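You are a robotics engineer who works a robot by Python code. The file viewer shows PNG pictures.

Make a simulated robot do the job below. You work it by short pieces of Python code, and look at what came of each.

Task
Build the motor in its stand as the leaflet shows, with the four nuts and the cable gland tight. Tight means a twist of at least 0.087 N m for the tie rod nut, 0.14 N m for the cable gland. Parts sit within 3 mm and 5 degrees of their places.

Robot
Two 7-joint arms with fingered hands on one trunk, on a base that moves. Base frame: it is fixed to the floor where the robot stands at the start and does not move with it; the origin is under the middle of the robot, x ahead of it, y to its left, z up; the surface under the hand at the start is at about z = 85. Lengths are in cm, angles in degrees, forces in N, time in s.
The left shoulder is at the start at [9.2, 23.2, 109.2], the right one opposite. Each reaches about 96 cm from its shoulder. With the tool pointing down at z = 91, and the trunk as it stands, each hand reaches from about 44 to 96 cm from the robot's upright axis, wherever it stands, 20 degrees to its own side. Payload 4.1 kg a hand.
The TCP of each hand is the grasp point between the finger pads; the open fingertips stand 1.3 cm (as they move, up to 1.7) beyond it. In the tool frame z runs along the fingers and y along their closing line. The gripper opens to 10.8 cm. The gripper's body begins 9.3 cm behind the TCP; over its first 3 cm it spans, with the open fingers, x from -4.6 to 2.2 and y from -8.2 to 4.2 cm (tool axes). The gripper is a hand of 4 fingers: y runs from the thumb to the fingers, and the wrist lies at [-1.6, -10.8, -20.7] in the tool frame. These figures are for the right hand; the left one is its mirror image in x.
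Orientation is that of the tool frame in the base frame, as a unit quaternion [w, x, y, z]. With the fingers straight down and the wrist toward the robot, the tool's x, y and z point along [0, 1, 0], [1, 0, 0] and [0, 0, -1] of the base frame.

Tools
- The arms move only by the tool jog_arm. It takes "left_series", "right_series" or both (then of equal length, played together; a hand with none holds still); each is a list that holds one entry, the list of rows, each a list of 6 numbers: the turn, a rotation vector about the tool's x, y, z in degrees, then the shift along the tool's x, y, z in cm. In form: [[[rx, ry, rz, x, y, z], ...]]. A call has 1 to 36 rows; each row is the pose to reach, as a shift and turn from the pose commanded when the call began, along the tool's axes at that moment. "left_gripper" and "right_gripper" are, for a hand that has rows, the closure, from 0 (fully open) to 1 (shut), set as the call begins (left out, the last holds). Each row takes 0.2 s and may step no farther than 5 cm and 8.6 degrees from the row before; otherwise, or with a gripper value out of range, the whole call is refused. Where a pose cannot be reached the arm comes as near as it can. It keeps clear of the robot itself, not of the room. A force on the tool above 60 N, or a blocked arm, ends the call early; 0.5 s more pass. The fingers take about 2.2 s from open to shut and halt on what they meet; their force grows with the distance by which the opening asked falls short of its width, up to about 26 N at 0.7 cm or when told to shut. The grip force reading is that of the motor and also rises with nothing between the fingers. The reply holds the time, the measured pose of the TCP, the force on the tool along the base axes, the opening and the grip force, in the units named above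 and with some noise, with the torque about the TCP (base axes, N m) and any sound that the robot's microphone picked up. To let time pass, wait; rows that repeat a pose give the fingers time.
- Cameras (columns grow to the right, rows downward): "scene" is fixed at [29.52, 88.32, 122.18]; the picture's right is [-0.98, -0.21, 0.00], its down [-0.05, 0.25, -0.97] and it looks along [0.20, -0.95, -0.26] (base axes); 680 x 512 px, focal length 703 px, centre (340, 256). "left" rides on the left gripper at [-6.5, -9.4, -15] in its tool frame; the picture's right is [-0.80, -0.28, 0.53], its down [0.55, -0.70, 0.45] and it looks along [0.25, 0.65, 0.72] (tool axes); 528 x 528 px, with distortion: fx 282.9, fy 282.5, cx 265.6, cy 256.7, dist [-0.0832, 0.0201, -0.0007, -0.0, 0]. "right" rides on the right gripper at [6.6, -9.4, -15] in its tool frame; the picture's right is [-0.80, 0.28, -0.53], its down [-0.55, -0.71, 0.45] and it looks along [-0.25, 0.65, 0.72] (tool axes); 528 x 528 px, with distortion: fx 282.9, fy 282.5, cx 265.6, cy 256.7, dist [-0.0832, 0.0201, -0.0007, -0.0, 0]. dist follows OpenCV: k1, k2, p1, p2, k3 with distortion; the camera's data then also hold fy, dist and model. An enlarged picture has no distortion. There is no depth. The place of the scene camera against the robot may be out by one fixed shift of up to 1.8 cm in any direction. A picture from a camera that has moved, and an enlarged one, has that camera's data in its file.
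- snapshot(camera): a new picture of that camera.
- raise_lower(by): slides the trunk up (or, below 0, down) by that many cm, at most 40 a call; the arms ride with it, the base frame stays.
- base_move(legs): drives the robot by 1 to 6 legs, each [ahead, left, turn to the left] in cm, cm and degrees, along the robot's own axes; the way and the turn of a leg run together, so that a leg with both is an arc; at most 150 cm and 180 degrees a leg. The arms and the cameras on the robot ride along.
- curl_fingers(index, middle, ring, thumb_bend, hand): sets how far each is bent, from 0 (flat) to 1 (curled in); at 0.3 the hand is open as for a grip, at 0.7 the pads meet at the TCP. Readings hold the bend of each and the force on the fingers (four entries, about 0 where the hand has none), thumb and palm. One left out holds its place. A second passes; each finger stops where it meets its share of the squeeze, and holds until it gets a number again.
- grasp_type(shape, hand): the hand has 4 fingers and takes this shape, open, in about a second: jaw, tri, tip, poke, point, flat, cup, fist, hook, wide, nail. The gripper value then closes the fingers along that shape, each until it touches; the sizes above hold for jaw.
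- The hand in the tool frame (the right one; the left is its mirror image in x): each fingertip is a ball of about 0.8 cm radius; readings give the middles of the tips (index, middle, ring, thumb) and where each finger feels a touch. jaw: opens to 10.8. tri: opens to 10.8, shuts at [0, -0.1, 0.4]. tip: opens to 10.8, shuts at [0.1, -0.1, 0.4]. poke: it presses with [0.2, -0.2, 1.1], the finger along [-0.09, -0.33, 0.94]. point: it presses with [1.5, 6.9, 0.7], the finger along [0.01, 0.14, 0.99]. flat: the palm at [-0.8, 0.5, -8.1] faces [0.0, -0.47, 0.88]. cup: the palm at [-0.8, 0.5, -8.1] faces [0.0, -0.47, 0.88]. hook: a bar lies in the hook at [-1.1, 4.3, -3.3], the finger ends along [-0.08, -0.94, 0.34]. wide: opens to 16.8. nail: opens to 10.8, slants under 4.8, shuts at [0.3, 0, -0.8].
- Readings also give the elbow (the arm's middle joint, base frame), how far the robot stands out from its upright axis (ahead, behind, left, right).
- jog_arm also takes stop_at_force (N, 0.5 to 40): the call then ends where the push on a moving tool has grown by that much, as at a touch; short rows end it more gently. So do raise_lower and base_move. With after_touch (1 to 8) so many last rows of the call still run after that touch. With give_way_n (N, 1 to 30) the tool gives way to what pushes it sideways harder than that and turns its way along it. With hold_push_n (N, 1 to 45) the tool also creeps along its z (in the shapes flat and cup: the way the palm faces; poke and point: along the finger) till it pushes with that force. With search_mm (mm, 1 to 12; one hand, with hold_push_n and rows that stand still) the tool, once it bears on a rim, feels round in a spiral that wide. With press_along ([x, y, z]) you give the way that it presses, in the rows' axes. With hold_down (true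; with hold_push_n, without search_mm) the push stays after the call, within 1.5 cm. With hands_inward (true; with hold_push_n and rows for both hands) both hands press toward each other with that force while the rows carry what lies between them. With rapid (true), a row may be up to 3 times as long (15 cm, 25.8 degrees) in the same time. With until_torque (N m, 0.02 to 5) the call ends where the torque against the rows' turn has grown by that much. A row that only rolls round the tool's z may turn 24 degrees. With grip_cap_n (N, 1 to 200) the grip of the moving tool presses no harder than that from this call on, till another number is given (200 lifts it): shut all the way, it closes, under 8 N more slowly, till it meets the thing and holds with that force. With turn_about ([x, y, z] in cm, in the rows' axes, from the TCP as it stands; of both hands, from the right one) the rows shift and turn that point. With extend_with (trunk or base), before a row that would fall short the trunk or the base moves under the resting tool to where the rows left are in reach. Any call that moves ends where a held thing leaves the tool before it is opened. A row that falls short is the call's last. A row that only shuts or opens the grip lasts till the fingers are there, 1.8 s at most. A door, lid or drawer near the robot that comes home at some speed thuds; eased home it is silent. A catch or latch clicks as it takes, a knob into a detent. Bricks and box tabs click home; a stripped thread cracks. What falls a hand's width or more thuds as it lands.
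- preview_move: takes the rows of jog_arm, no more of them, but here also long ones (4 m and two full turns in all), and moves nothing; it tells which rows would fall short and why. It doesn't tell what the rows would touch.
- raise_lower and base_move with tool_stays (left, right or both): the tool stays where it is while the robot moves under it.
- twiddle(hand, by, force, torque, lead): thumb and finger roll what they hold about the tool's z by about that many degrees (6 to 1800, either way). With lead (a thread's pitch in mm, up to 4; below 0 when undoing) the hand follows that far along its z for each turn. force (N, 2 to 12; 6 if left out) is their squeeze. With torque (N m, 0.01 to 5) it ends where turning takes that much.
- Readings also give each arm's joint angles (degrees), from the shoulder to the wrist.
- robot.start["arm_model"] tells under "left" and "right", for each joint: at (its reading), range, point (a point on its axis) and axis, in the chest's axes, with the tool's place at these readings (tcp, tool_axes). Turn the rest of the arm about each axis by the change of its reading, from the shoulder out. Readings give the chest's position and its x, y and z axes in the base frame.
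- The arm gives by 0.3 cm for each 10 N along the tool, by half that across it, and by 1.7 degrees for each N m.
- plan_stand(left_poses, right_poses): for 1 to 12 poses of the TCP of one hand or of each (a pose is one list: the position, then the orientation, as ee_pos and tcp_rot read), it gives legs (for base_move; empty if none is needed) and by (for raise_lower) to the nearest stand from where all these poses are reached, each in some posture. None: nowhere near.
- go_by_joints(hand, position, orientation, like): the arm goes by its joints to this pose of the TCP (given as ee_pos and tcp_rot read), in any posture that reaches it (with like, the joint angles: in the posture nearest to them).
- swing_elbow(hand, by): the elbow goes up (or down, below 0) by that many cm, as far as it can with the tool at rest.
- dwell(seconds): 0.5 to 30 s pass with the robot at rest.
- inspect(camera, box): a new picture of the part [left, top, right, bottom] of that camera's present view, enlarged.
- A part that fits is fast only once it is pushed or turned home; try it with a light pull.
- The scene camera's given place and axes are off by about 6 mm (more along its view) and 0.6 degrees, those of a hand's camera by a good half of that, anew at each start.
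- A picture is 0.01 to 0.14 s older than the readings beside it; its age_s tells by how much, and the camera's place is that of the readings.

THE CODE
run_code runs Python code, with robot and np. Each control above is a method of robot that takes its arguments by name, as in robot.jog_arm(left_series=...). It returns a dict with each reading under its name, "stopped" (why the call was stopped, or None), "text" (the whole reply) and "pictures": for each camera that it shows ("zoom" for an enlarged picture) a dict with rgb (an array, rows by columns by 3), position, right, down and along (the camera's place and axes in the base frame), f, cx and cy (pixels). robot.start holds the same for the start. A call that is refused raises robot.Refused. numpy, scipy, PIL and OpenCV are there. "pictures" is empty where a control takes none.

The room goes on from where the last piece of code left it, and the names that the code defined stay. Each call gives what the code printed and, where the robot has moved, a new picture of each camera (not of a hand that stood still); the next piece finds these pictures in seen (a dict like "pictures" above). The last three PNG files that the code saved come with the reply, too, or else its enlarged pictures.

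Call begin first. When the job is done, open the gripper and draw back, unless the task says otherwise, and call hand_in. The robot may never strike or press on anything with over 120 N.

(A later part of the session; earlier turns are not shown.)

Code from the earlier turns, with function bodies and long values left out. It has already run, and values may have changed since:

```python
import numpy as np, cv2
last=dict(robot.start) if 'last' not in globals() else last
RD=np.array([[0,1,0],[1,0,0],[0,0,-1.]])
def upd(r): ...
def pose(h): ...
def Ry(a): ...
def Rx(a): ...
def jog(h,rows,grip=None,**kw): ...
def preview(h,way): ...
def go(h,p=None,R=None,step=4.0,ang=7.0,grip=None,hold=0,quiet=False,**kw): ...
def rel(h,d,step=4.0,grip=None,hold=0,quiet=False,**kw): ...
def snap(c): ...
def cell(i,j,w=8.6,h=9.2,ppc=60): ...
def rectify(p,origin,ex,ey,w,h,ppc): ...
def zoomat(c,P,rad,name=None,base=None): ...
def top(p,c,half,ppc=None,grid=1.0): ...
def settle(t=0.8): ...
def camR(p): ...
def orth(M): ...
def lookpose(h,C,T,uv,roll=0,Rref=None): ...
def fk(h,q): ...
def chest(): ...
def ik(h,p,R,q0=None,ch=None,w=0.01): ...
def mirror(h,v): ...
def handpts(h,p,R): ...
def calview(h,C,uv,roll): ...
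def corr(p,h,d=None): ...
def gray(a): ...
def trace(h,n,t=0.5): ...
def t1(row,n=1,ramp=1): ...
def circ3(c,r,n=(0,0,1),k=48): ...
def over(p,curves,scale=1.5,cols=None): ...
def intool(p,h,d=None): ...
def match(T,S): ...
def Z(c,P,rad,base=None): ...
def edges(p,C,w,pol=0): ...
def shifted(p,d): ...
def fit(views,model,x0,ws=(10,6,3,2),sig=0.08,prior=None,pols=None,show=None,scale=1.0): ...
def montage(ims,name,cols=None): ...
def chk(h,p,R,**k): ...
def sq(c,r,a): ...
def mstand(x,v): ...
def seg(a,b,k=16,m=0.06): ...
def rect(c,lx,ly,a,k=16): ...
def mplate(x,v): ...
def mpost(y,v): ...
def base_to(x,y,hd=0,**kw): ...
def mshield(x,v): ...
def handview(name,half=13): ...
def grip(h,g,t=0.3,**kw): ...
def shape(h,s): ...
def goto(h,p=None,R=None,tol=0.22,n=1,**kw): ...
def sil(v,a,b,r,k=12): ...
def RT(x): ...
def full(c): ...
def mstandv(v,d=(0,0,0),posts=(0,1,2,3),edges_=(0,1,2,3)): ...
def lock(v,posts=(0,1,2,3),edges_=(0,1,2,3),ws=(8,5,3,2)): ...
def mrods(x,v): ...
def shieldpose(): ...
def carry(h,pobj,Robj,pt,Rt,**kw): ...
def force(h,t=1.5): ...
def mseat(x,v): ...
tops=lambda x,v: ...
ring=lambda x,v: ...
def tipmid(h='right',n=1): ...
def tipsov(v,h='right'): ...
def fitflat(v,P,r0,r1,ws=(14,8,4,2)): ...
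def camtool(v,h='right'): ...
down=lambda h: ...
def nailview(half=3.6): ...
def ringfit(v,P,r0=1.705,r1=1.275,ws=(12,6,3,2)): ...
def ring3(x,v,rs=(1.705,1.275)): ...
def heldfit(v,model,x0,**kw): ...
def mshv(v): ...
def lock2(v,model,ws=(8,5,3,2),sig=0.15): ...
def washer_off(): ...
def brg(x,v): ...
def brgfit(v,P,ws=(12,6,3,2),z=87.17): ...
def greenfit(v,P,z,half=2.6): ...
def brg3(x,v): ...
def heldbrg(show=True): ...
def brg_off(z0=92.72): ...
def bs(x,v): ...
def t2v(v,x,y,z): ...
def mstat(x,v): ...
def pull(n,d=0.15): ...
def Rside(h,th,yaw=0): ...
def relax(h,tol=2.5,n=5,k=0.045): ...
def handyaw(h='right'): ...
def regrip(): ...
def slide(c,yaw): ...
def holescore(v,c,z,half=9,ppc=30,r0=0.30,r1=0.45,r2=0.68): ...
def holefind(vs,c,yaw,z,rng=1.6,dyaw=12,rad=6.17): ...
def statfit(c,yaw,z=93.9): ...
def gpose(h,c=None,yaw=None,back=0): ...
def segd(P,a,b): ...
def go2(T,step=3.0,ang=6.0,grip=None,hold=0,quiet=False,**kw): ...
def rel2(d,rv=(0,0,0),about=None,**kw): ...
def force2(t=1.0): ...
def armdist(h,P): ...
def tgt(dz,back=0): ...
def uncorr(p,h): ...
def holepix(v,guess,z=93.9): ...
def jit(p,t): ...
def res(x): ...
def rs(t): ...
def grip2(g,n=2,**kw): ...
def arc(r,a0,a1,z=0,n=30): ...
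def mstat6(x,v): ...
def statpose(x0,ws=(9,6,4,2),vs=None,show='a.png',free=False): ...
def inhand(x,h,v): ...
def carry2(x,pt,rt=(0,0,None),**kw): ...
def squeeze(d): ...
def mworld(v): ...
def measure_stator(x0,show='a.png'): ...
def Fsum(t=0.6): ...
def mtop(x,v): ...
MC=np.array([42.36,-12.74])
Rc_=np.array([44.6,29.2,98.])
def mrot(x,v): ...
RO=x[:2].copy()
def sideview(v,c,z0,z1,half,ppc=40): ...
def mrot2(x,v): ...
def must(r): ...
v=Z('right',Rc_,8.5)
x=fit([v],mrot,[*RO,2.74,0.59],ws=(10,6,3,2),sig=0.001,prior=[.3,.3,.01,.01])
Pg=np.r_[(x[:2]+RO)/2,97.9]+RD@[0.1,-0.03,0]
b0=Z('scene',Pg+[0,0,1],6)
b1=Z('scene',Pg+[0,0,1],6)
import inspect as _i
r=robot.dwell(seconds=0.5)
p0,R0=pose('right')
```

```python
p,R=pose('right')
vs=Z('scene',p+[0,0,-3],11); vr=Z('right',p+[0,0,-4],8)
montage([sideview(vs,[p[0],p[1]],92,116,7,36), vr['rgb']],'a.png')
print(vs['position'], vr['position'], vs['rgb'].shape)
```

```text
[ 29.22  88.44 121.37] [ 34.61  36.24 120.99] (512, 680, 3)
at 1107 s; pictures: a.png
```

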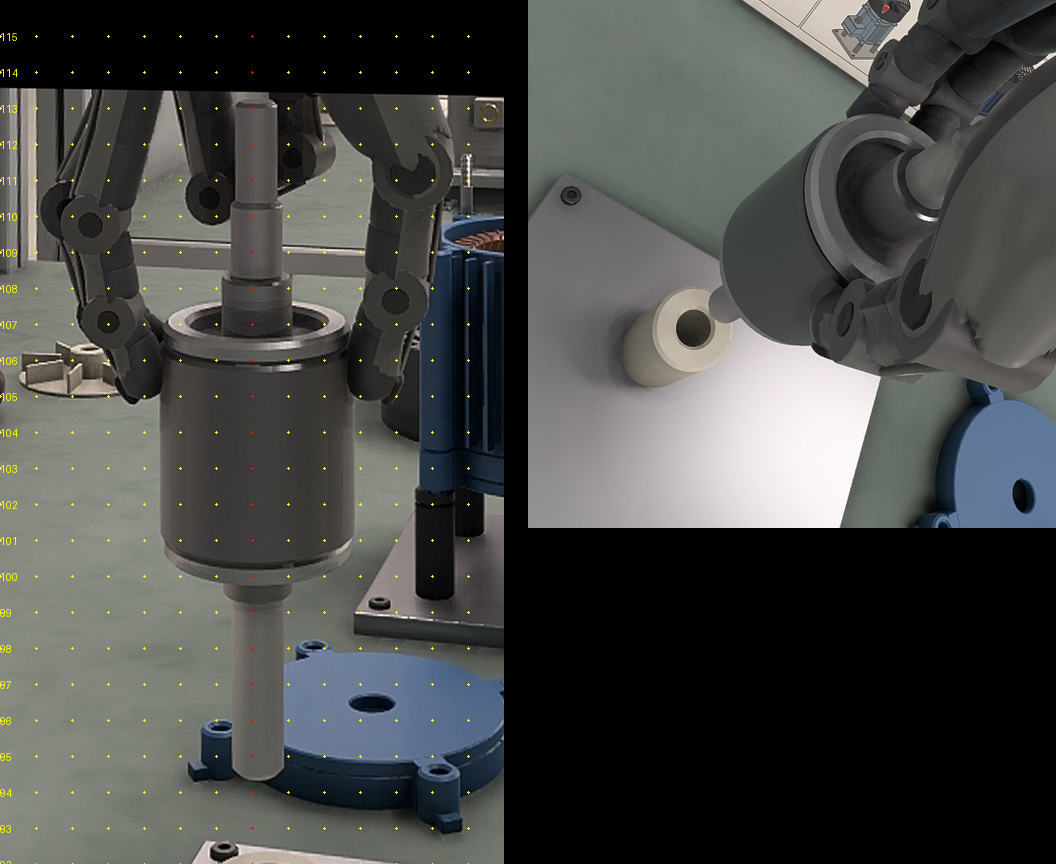

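```python
def rax(x,z): return np.array([x[0]+np.radians(x[2])*(z-x[4]),x[1]+np.radians(x[3])*(z-x[4]),z])
def mrot2(x,v):
    # x: x,y at body top, tilt x, tilt y, z of body top
    A=lambda d: rax(x,x[4]+d)
    n=(A(1)-A(0)); n/=np.linalg.norm(n)
    c=sil(v,A(-5.6),A(-1.5),2.73)
    if v['cam']=='scene': c+=sil(v,A(-12.2),A(-8.2),0.74)+sil(v,A(3.6),A(6.0),0.6,6)
    else: c+=sil(v,A(-12.2),A(-11),0.74,4)+sil(v,A(1.5),A(3.0),0.75,5)
    return c
print(vs.get('cam'),vr.get('cam'))
x=fit([vs,vr],mrot2,[p[0]-0.1,p[1]-0.1,0,0,107.0],sig=0.05,show='b.png')
print(x, fit.shifts)
```

```text
scene right
[ 44.98  29.34   0.04   0.28 106.98] [[-0.    0.01 -0.  ]
 [ 0.   -0.01  0.  ]]
at 1107 s; pictures: b.png
```

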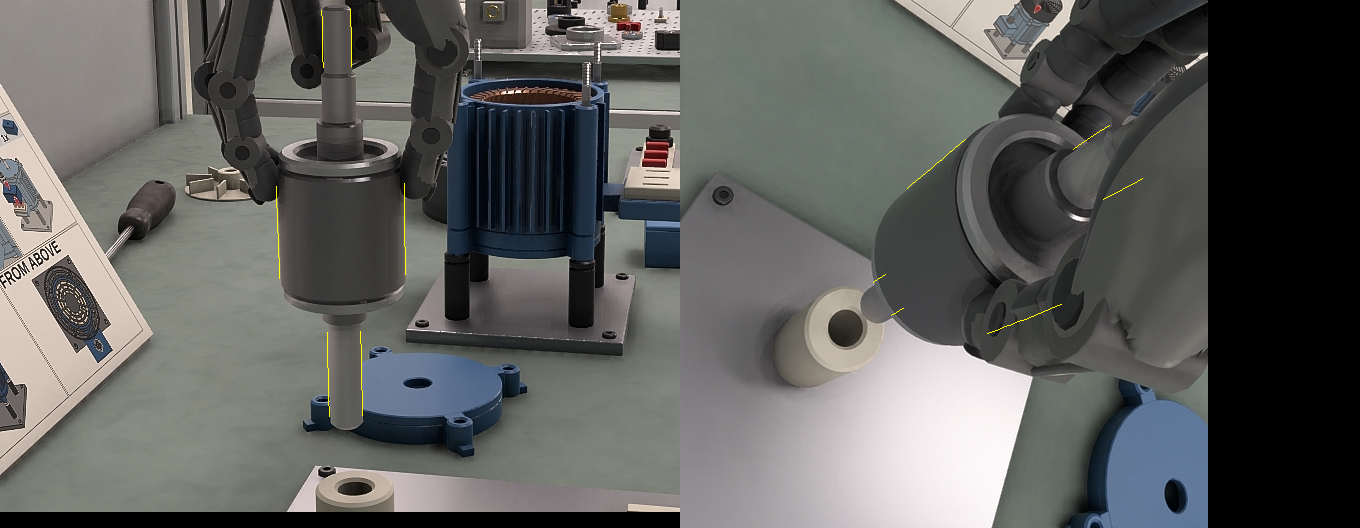

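```python
must(go('right',[44.9,29.58,119.5],RD,step=1.0)); force('right',0.8)
vs=Z('scene',pose('right')[0]+[0,0,-3],11); p=pose('right')[0]
montage([sideview(vs,[p[0],p[1]],105,129,7,30)],'a.png')
```

```text
right p [ 44.87  29.36 119.63] z [ 0.  0. -1.] y [1. 0. 0.] F [-0.1, -0.1, -12.1] T [0.02, -0.02, 0.03] w 4.07 gf 26.1 ff [11.9, 12.9, 0.0, 0.0, 24.0, 0.0] stop: None
right p [ 44.87  29.35 119.58] Fmean [0.2, 0.1, -12.0] T [-0.01, -0.04, 0.02] ff [11.9, 12.9, 0.0, 0.0, 24.0, 0.1] w 4.07
at 1112 s; pictures: scene, right, a.png
```

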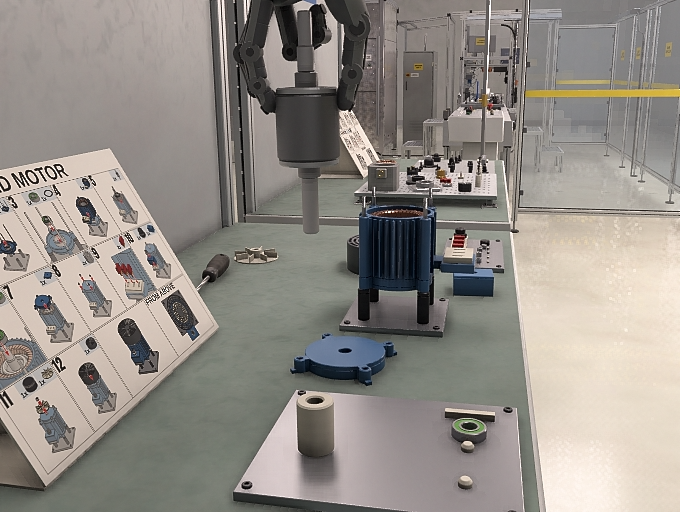

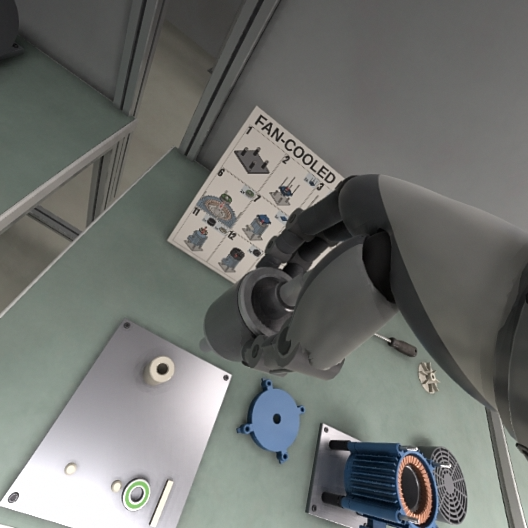

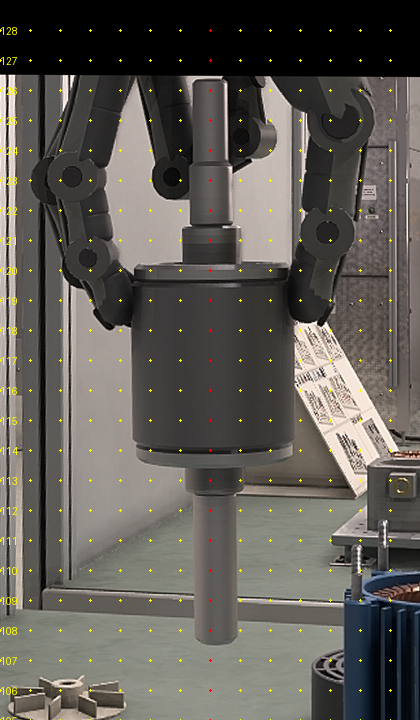

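```python
base_to(-24.65,-2,0); force('right',0.5)
must(go('right',[MC[0],MC[1]+0.38,119.0],RD,step=1.0)); force('right',0.5)
p=pose('right')[0]
vs=Z('scene',[MC[0],MC[1],112],14); vr=Z('right',[MC[0],MC[1],106],10)
montage([sideview(vs,MC,98,127,8,28),vr['rgb']],'a.png')
```

```text
base [-24.43, -0.26, 0.4] None
right p [ 45.09  -5.02 119.53] Fmean [-0.7, 0.7, -11.9] T [0.0, -0.02, 0.02] ff [11.5, 13.4, 0.0, 0.0, 24.4, 0.0] w 4.07
right p [ 42.47 -12.59 118.94] z [ 0. -0. -1.] y [ 1. -0.  0.] F [-0.1, 0.4, -11.5] T [-0.04, 0.02, -0.03] w 4.07 gf 26.1 ff [11.8, 13.4, 0.0, 0.0, 24.5, 0.0] stop: None
right p [ 42.5  -12.57 118.95] Fmean [0.0, 0.7, -12.6] T [0.04, -0.01, -0.02] ff [11.7, 13.4, 0.0, 0.0, 24.5, 0.1] w 4.07
at 1118 s; pictures: scene, right, left, a.png
```

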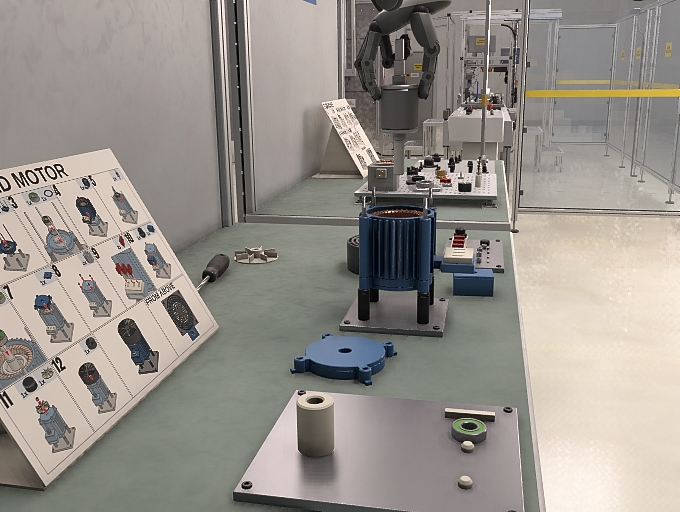

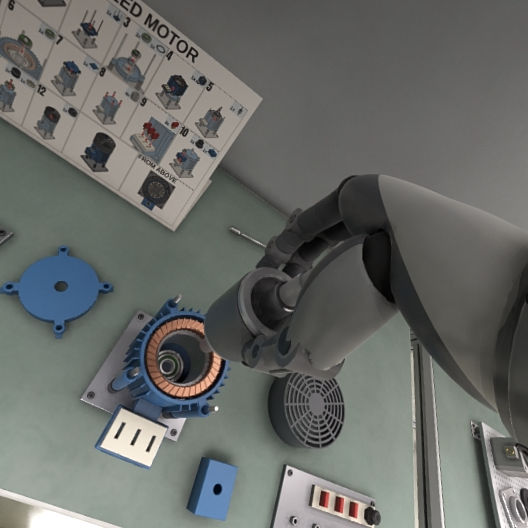

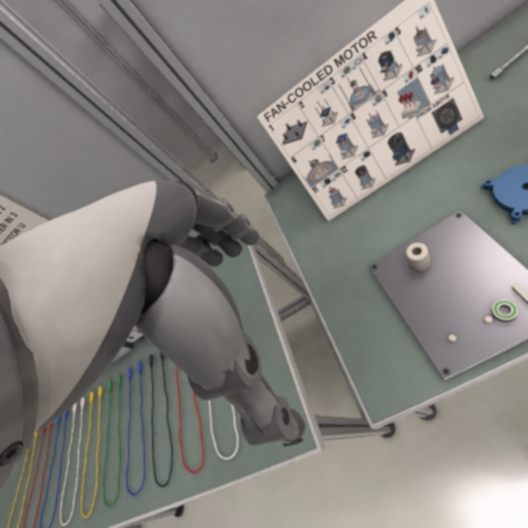

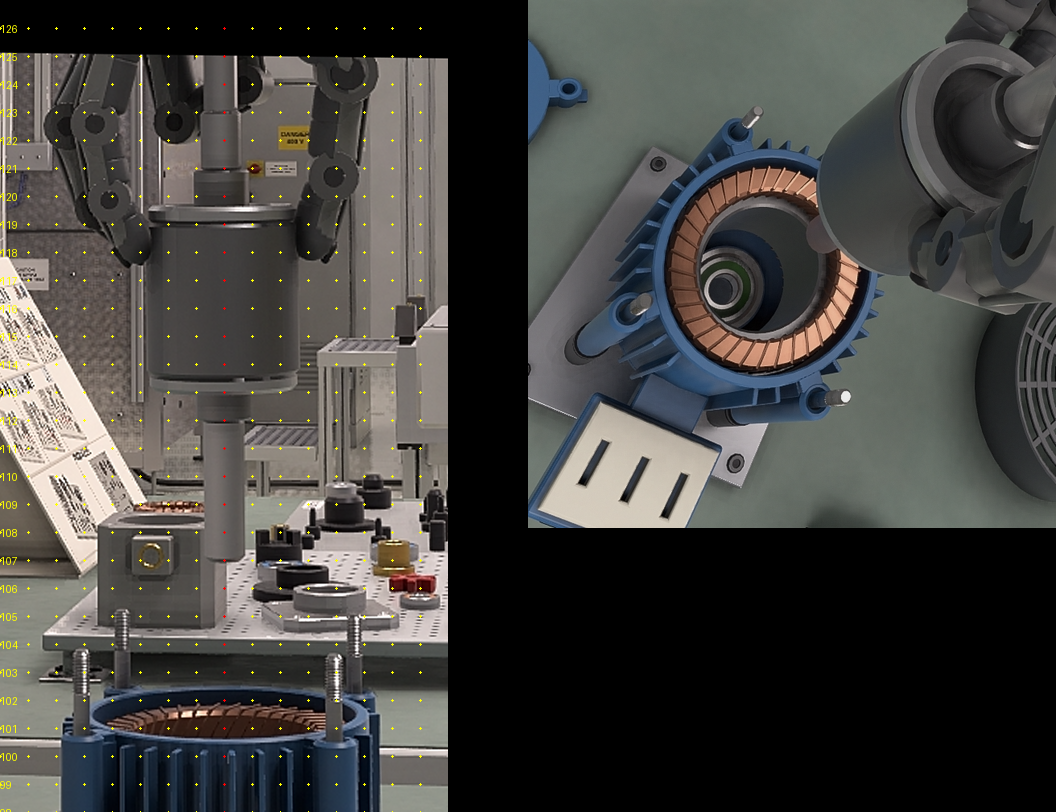

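```python
def mmot(v):
    c=[circ3([MC[0],MC[1],101.53],4.72),circ3([MC[0],MC[1],101.53],5.1)]
    for P in sq([MC[0],MC[1],0],6.16,0.3): c+=sil(v,[P[0],P[1],101.9],[P[0],P[1],104.0],0.29,5)
    return c
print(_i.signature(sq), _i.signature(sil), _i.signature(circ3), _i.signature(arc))
vs2=lock2(vs,mmot); vr2=lock2(vr,mmot)
x=fit([vs2,vr2],mrot2,[MC[0],MC[1]-0.1,0,0,119.7],sig=0.01,show='b.png'); print(x,fit.shifts)
montage([over(vs2,mmot(vs2),1.2),over(vr2,mmot(vr2),1.2)],'a.png')
```

```text
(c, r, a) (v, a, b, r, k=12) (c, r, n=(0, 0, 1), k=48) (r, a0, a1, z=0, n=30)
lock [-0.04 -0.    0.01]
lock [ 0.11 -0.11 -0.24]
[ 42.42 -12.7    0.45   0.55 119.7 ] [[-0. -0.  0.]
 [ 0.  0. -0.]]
at 1118 s; pictures: b.png, a.png
```

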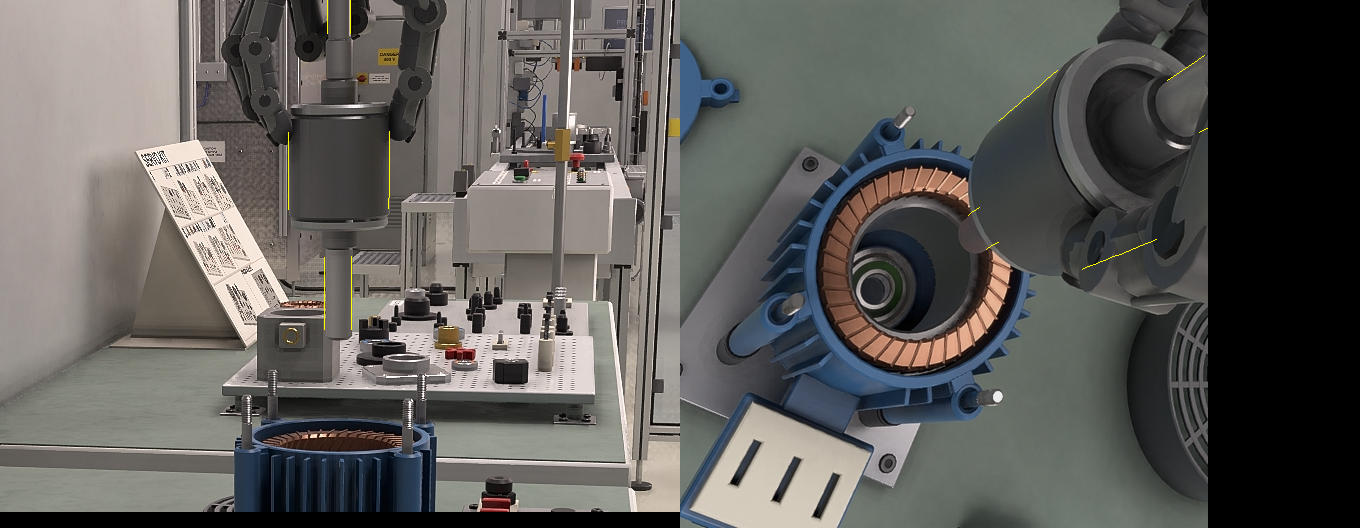

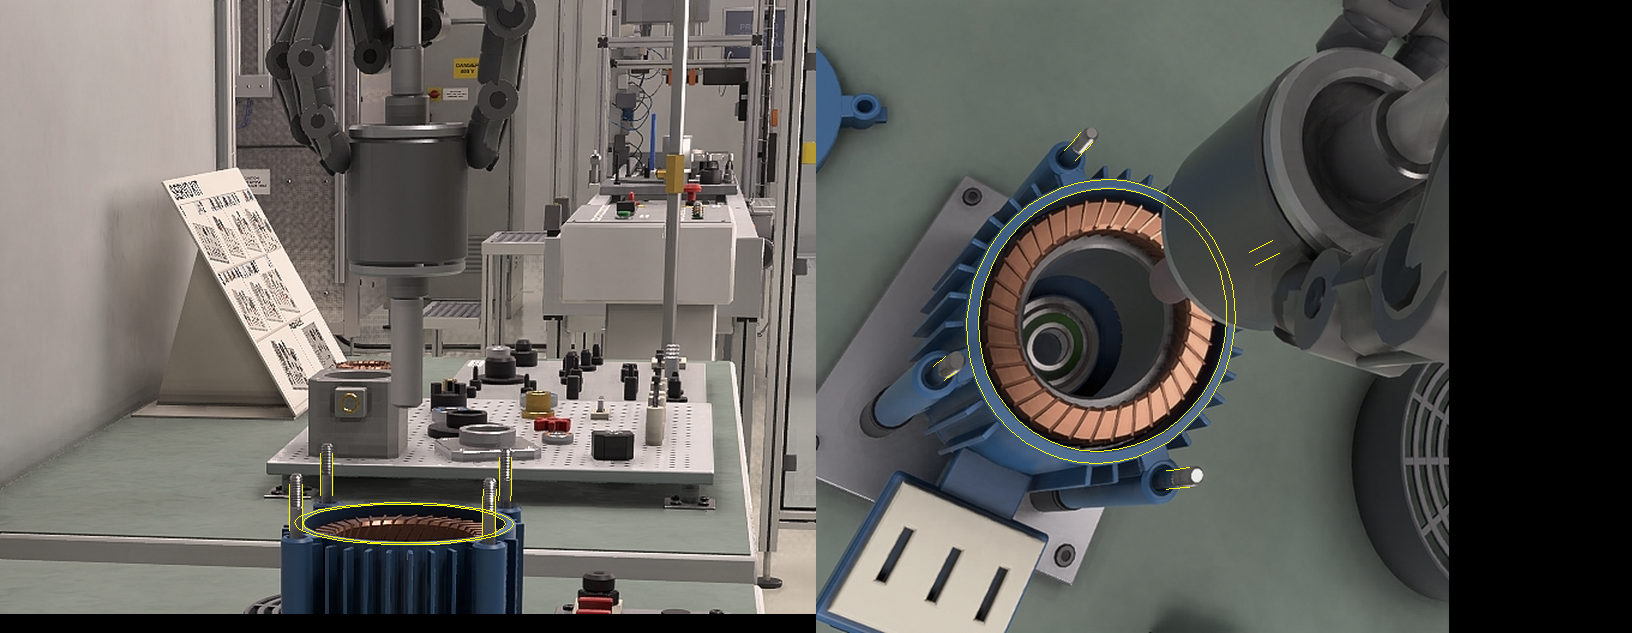

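```python
p,R=pose('right'); print(p)
RR=Ry(-0.45)@Rx(0.55)@R
pt=p+[MC[0]-42.42,MC[1]+12.70,0]; pt[2]=108.0
must(go('right',pt,RR,step=1.0,stop_at_force=6)); force('right',0.5)
p=pose('right')[0]
vs=Z('scene',[MC[0],MC[1],106],10); vr=Z('right',[MC[0],MC[1],104],8)
def mmot2(v):
    c=[]
    if v['cam']=='scene':
        for P in sq([MC[0],MC[1],0],6.16,0.3): c+=sil(v,[P[0],P[1],101.9],[P[0],P[1],104.0],0.29,5)
    else:
        c=[np.array([MC[0],MC[1],101.53])+arc(r,70,230) for r in (4.72,5.1)]
        for P in sq([MC[0],MC[1],0],6.16,0.3): 
            if not(P[0]>MC[0] and P[1]<MC[1]): c+=[circ3([P[0],P[1],104.33],0.25,k=10)]
    return c
def mrot3(x,v):
    A=lambda d: rax(x,x[4]+d)
    c=sil(v,A(-5.6),A(-2.0),2.73)[:2]
    if v['cam']=='scene': c+=sil(v,A(3.6),A(6.0),0.6,6)+sil(v,A(1.5),A(3.0),0.75,5)
    else: c+=sil(v,A(1.5),A(3.0),0.75,5)
    return c
vs2=lock2(vs,mmot2); vr2=lock2(vr,mmot2)
x=fit([vs2,vr2],mrot3,[MC[0],MC[1],0,0,p[2]+0.75],sig=0.01); print(x,fit.shifts)
montage([over(vs2,mmot2(vs2)+mrot3(x,vs2),1.3),over(vr2,mmot2(vr2)+mrot3(x,vr2),1.3)],'a.png')
```

```text
[ 42.5  -12.57 118.95]
right p [ 42.37 -12.41 107.82] z [ 0.01  0.01 -1.  ] y [ 1.   -0.    0.01] F [0.6, 0.1, -11.4] T [0.04, 0.03, 0.0] w 4.07 gf 25.9 ff [11.7, 13.3, 0.0, 0.0, 24.4, 0.0] stop: None
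right p [ 42.36 -12.4  107.86] Fmean [0.1, 0.7, -12.4] T [0.01, -0.01, 0.03] ff [11.7, 13.4, 0.0, 0.1, 24.4, 0.1] w 4.07
lock [-0.05  0.   -0.  ]
lock [ 0.24  0.   -0.32]
[ 42.31 -12.63  -0.08   0.25 108.61] [[-0. -0.  0.]
 [ 0.  0. -0.]]
at 1124 s; pictures: scene, right, a.png
```

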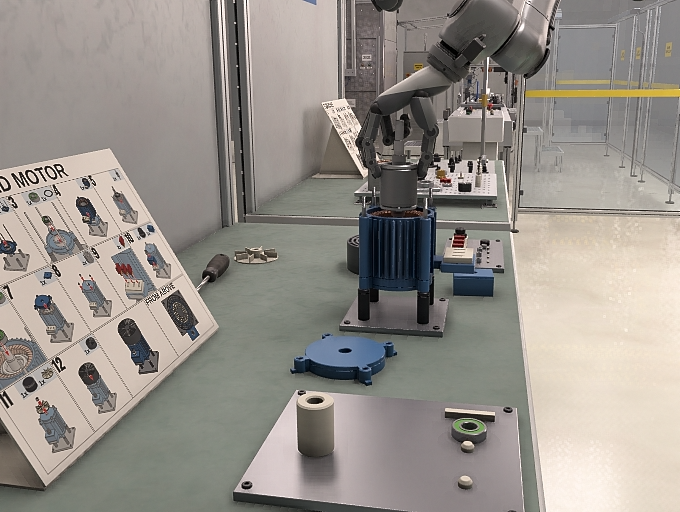

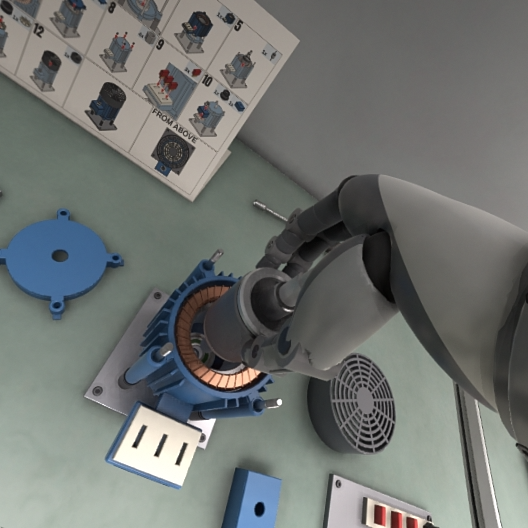

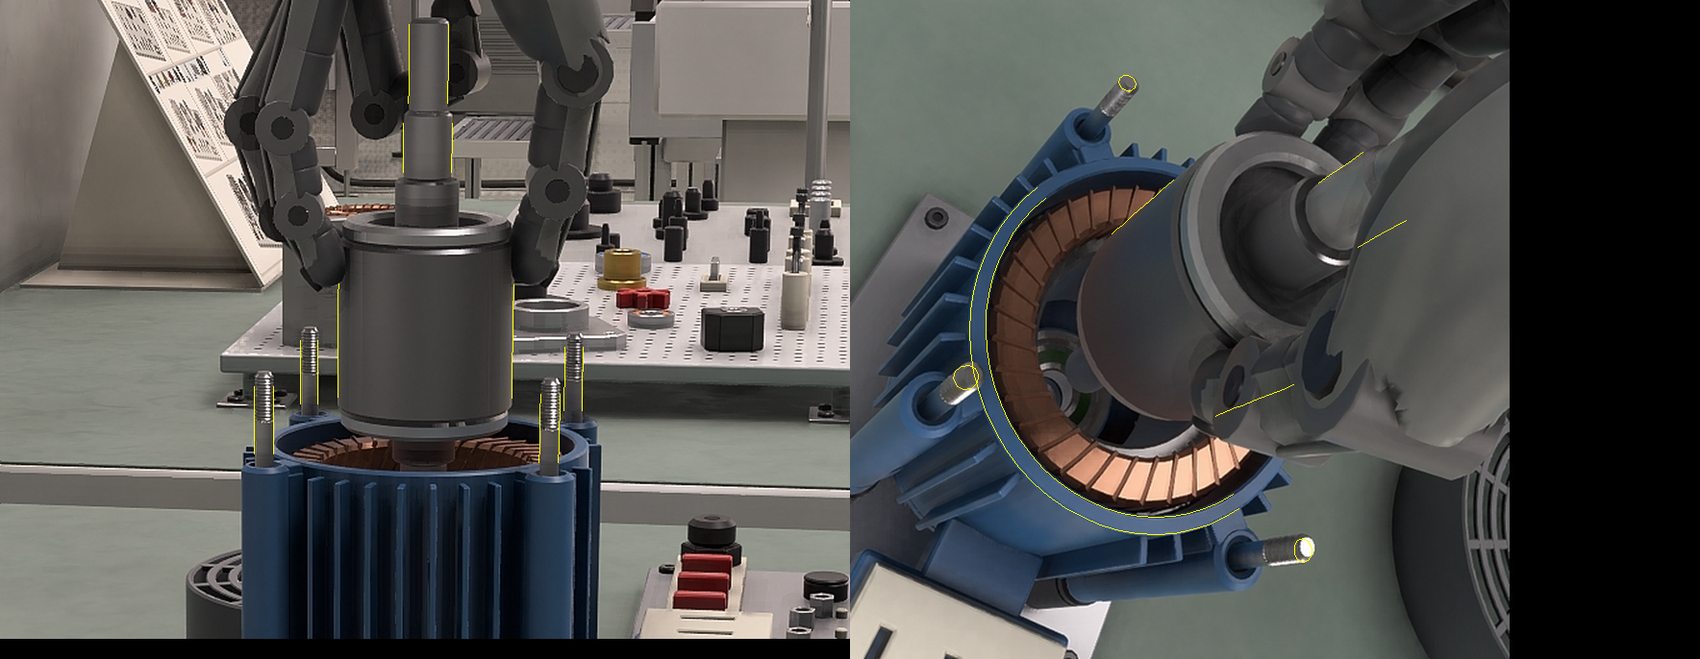

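```python
p,R=pose('right')
r=rel('right',[0.03,-0.08,-4.9],step=0.3,stop_at_force=4); force('right',1.0)
p=pose('right')[0]
vs=Z('scene',[MC[0],MC[1],104],8); vr=Z('right',[MC[0],MC[1],103],8)
montage([sideview(vs,MC,97,112,8,45),vr['rgb']],'a.png')
```

```text
right p [ 42.44 -12.48 103.01] z [ 0.01  0.01 -1.  ] y [ 1.   -0.    0.01] F [-0.9, -0.9, -11.4] T [0.01, 0.01, 0.02] w 4.07 gf 26.1 ff [11.8, 12.6, 0.0, 0.0, 24.1, 0.0] stop: None
right p [ 42.45 -12.49 103.03] Fmean [-0.1, 0.3, -11.9] T [0.02, 0.0, 0.0] ff [11.7, 12.6, 0.0, 0.1, 24.2, 0.1] w 4.07
at 1128 s; pictures: scene, right, a.png
```

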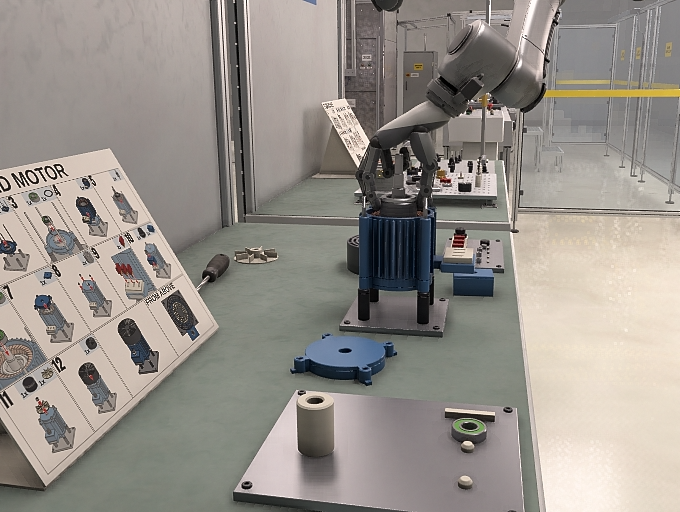

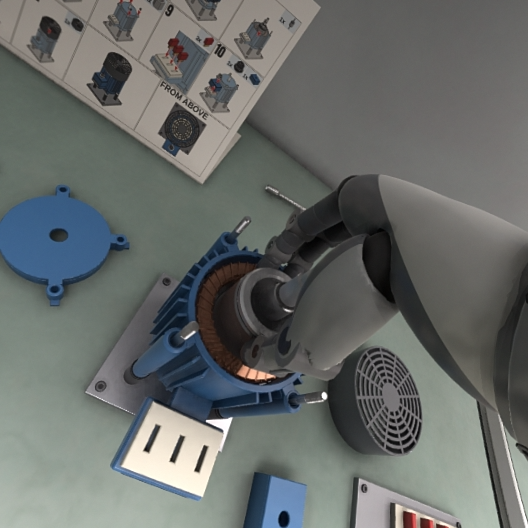

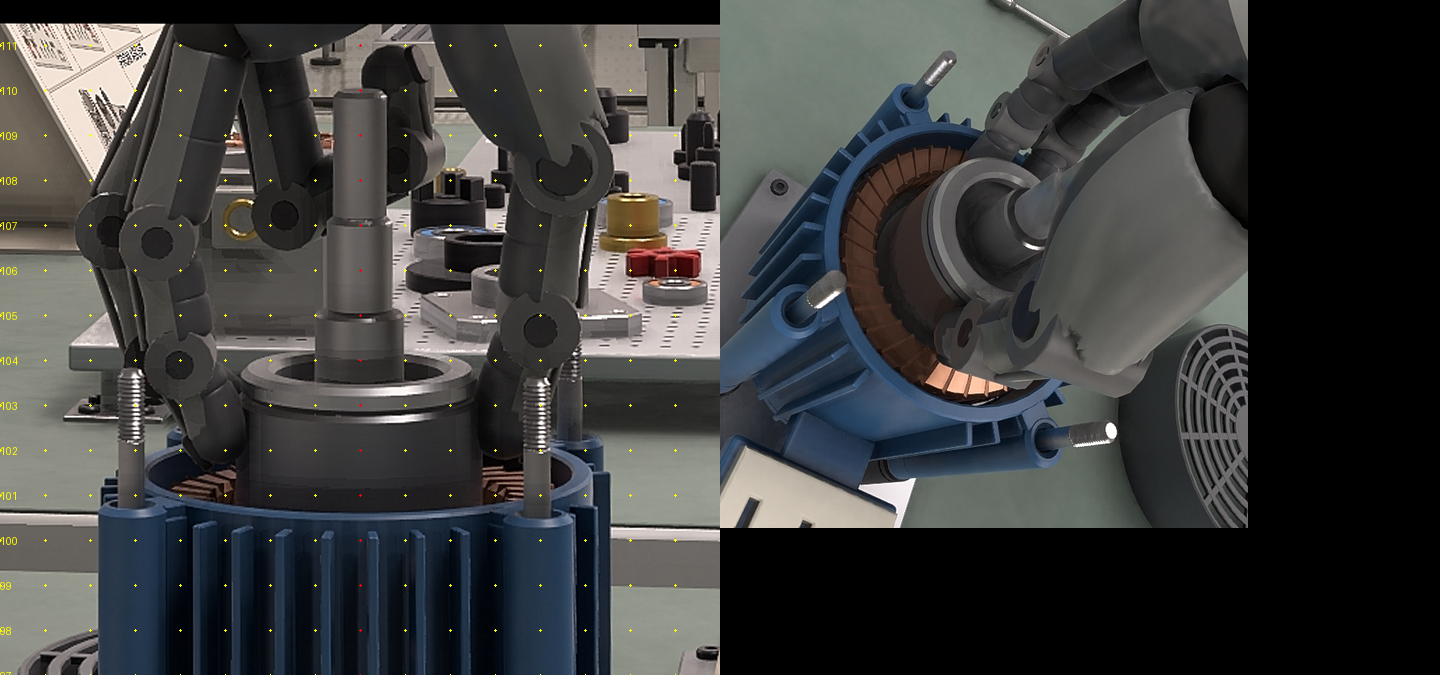

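```python
r=rel('right',[0,0,-0.8],step=0.15,stop_at_force=3); force('right',0.6)
for cap in (17,15,13.5,12,11,10,9,8,6):
    r=jog('right',[[0]*6]*4,grip=1.0,grip_cap_n=cap)
    print(cap,r['stopped'],r['right_wrist_force'],r.get('right_mean force'),r['right_gripper_width'],r['right_finger forces'],r.get('sound'), [l for l in r['text'].split('\n') if 'ound' in l or 'heard' in l])
    if r['stopped'] or r['right_gripper_width']<3.9 or r['right_wrist_force'][2]>-4: break
vs=Z('scene',[MC[0],MC[1],104],8); vr=Z('right',[MC[0],MC[1],103],8)
montage([sideview(vs,MC,97,112,8,45),vr['rgb']],'a.png')
```

```text
right p [ 42.37 -12.4  102.33] z [ 0.01  0.01 -1.  ] y [ 1.   -0.    0.01] F [0.5, -0.3, -12.6] T [0.01, -0.01, 0.0] w 4.12 gf 26.5 ff [12.0, 12.6, 0.0, 0.0, 24.1, 0.1] stop: stopped in row 6 (right hand): the force on the tool changed by as much as was asked; the commanded pose now lies on the row's line, as far along as the tool got
right p [ 42.37 -12.4  102.33] Fmean [-0.1, -0.8, -11.6] T [0.03, -0.05, -0.01] ff [11.9, 12.7, 0.0, 0.1, 24.1, 0.0] w 4.12
17 None [0.7, -0.3, -11.6] [0.11, -0.19, -11.88] 4.32 [8.0, 9.6, 0.1, 0.0, 16.0, 0.0] None []
15 None [0.0, -0.1, -11.7] [0.06, 0.12, -11.67] 4.43 [6.8, 8.4, 0.1, 0.1, 14.3, 0.0] None []
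13.5 None [0.0, -0.5, -11.6] [0.09, -0.11, -11.61] 4.61 [5.8, 7.4, 0.0, 0.0, 12.9, 0.1] None []
12 stopped in row 4 (right hand): the held thing left the tool; the commanded pose is now the measured one [0.6, -0.1, 0.4] [-0.06, -0.3, -8.35] 2.59 [0.0, 0.0, 0.0, 0.0, 0.1, 0.1] None []
at 1137 s; pictures: scene, right, a.png
```

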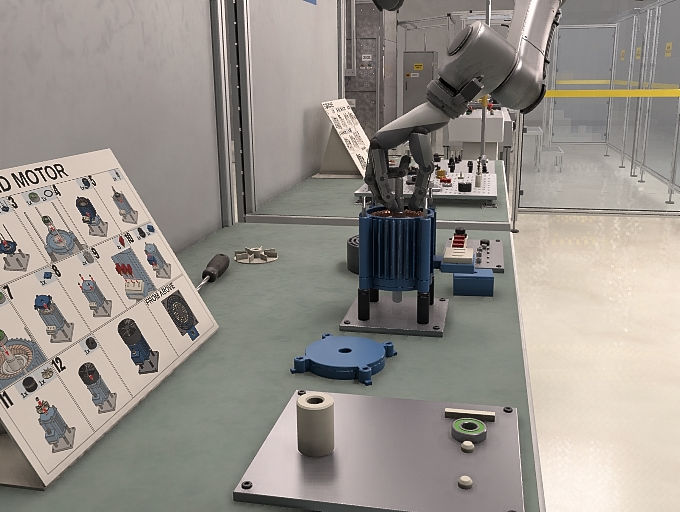

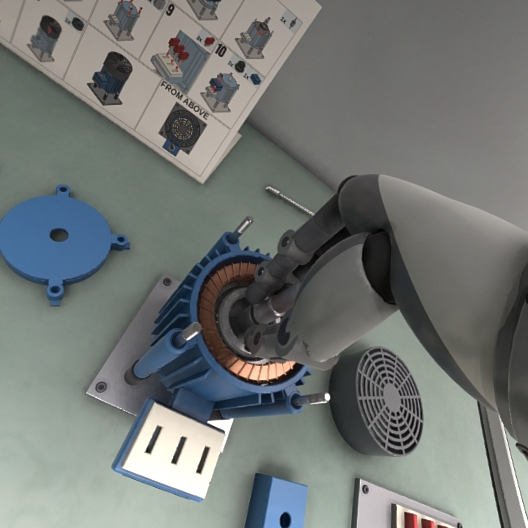

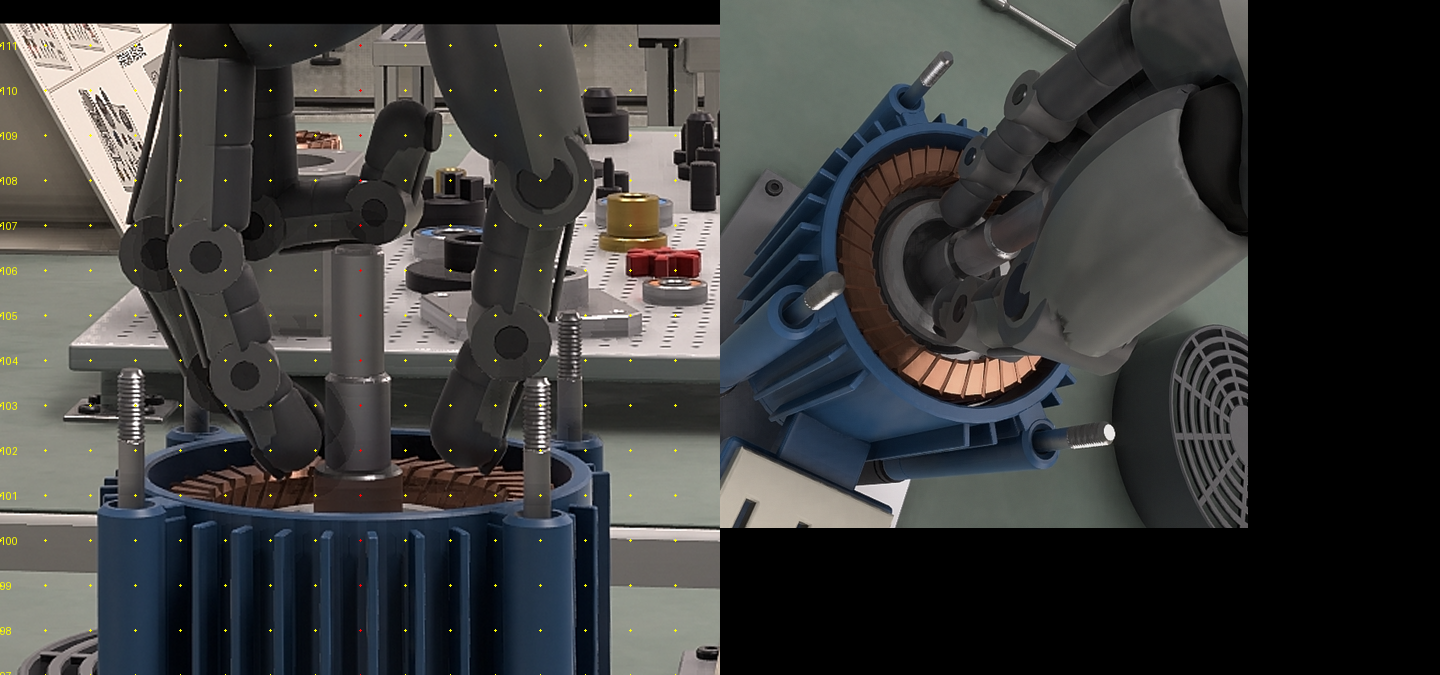

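```python
r=jog('right',[[0]*6]*3,grip=0.62,grip_cap_n=200); print(r['right_gripper_width'],r['stopped'])
must(rel('right',[0,0,3],step=0.6,stop_at_force=5))
must(rel('right',[0,0,12],step=2))
shape('right','tip')
vs=Z('scene',[MC[0],MC[1],98],11); vr=Z('right',[MC[0],MC[1],102],8)
montage([sideview(vs,MC,86,109,9,32),vr['rgb']],'a.png')
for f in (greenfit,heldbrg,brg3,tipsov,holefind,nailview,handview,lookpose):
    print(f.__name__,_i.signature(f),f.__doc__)
```

```text
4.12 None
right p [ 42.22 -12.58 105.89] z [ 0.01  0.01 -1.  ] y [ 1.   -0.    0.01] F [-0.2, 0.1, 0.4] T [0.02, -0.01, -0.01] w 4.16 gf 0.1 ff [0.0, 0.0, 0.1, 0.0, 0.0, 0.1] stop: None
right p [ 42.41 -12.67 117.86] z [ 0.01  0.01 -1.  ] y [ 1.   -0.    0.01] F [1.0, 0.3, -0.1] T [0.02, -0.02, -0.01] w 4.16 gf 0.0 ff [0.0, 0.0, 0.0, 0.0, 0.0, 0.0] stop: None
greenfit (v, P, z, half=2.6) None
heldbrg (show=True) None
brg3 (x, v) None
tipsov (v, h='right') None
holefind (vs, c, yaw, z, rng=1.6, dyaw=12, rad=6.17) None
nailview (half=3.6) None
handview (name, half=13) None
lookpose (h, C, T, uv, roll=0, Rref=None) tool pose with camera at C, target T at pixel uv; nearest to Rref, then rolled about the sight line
at 1143 s; pictures: scene, right, a.png
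```

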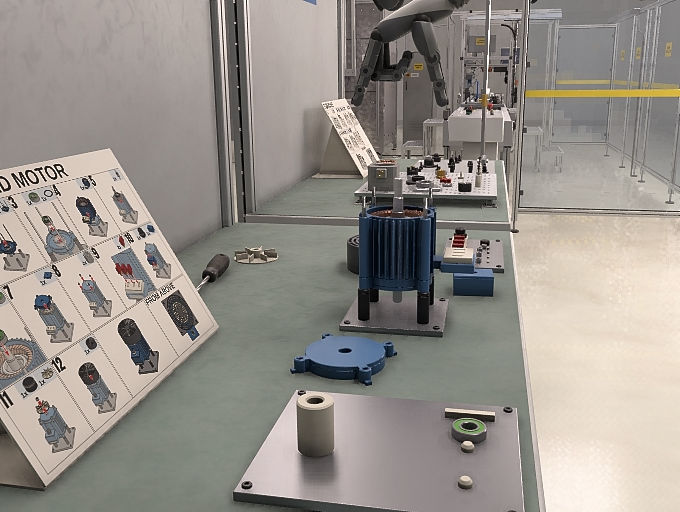

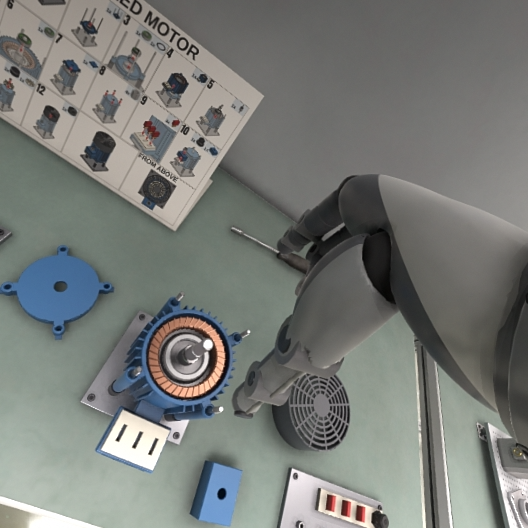

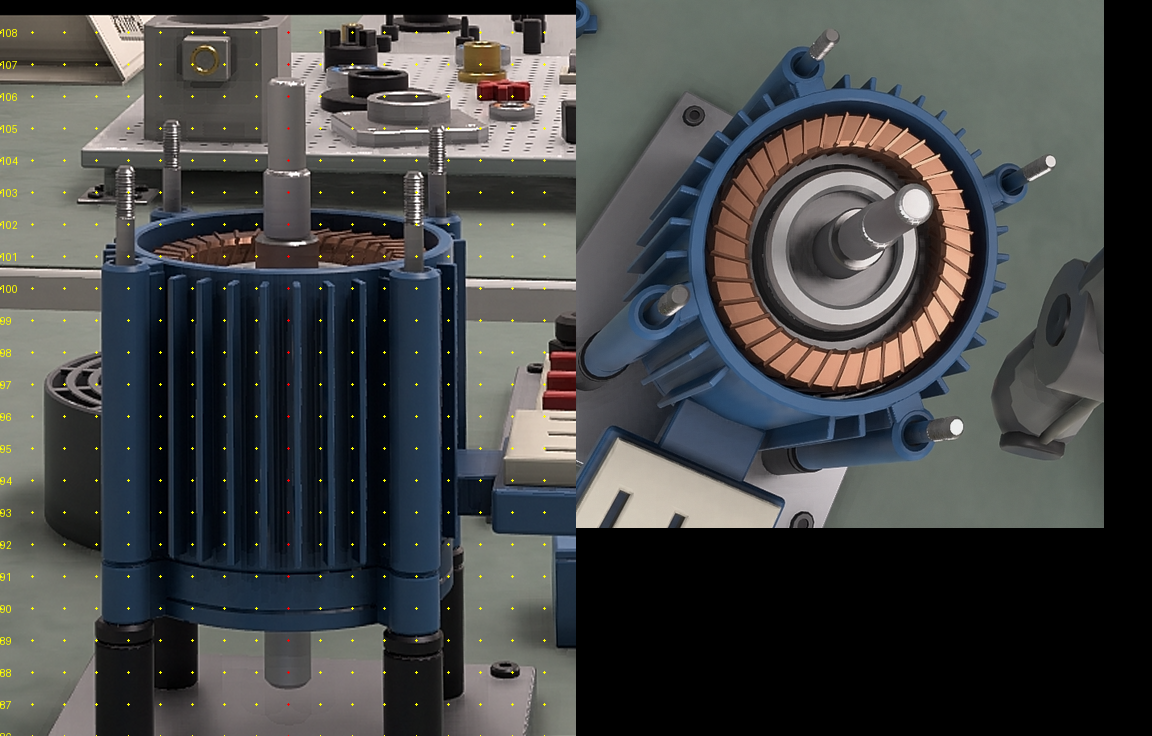

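```python
shape('right','tri'); grip('right',0.55)
base_to(-30,28,0)
print(chk('right',[30.06,23.9,87.3],RD))
must(go('right',[30.06,23.9,100],RD,step=3)); settle(0.6)
B2=np.array([30.06,23.9,87.17])
vr=Z('right',B2,6); vs=Z('scene',B2,6)
g1=greenfit(vr,B2,87.17); g2=greenfit(vs,B2,87.17); print(g1,g2)
montage([top(vr,B2,6),vr['rgb'],vs['rgb']],'a.png')
```

```text
grip 0.55 w 4.74 gf 0.0 ff [0.0, 0.0, 0.0, 0.0, 0.0, 0.0] tips [[0.92, 3.26, 0.43], [-1.0, 3.25, 0.44], [-2.74, -0.72, -6.05], [-0.24, -3.21, 0.31]] F [-0.3, 0.4, 0.5]
base [-29.79, 27.51, -0.1] None
chk [30.06 23.9  87.3 ] q [ 56.  35. -85. 108.  20. -78.  96.] e0.00 m36 minz 86.1 elbow [ 10. -10. 113.]
True
right p [30.25 23.86 99.81] z [ 0. -0. -1.] y [1. 0. 0.] F [0.1, -0.9, 1.1] T [-0.01, 0.02, 0.02] w 4.73 gf 0.1 ff [0.1, 0.0, 0.1, 0.0, 0.1, 0.0] stop: None
[30.14 23.85] [30.31 23.64]
at 1152 s; pictures: scene, right, left, a.png
```

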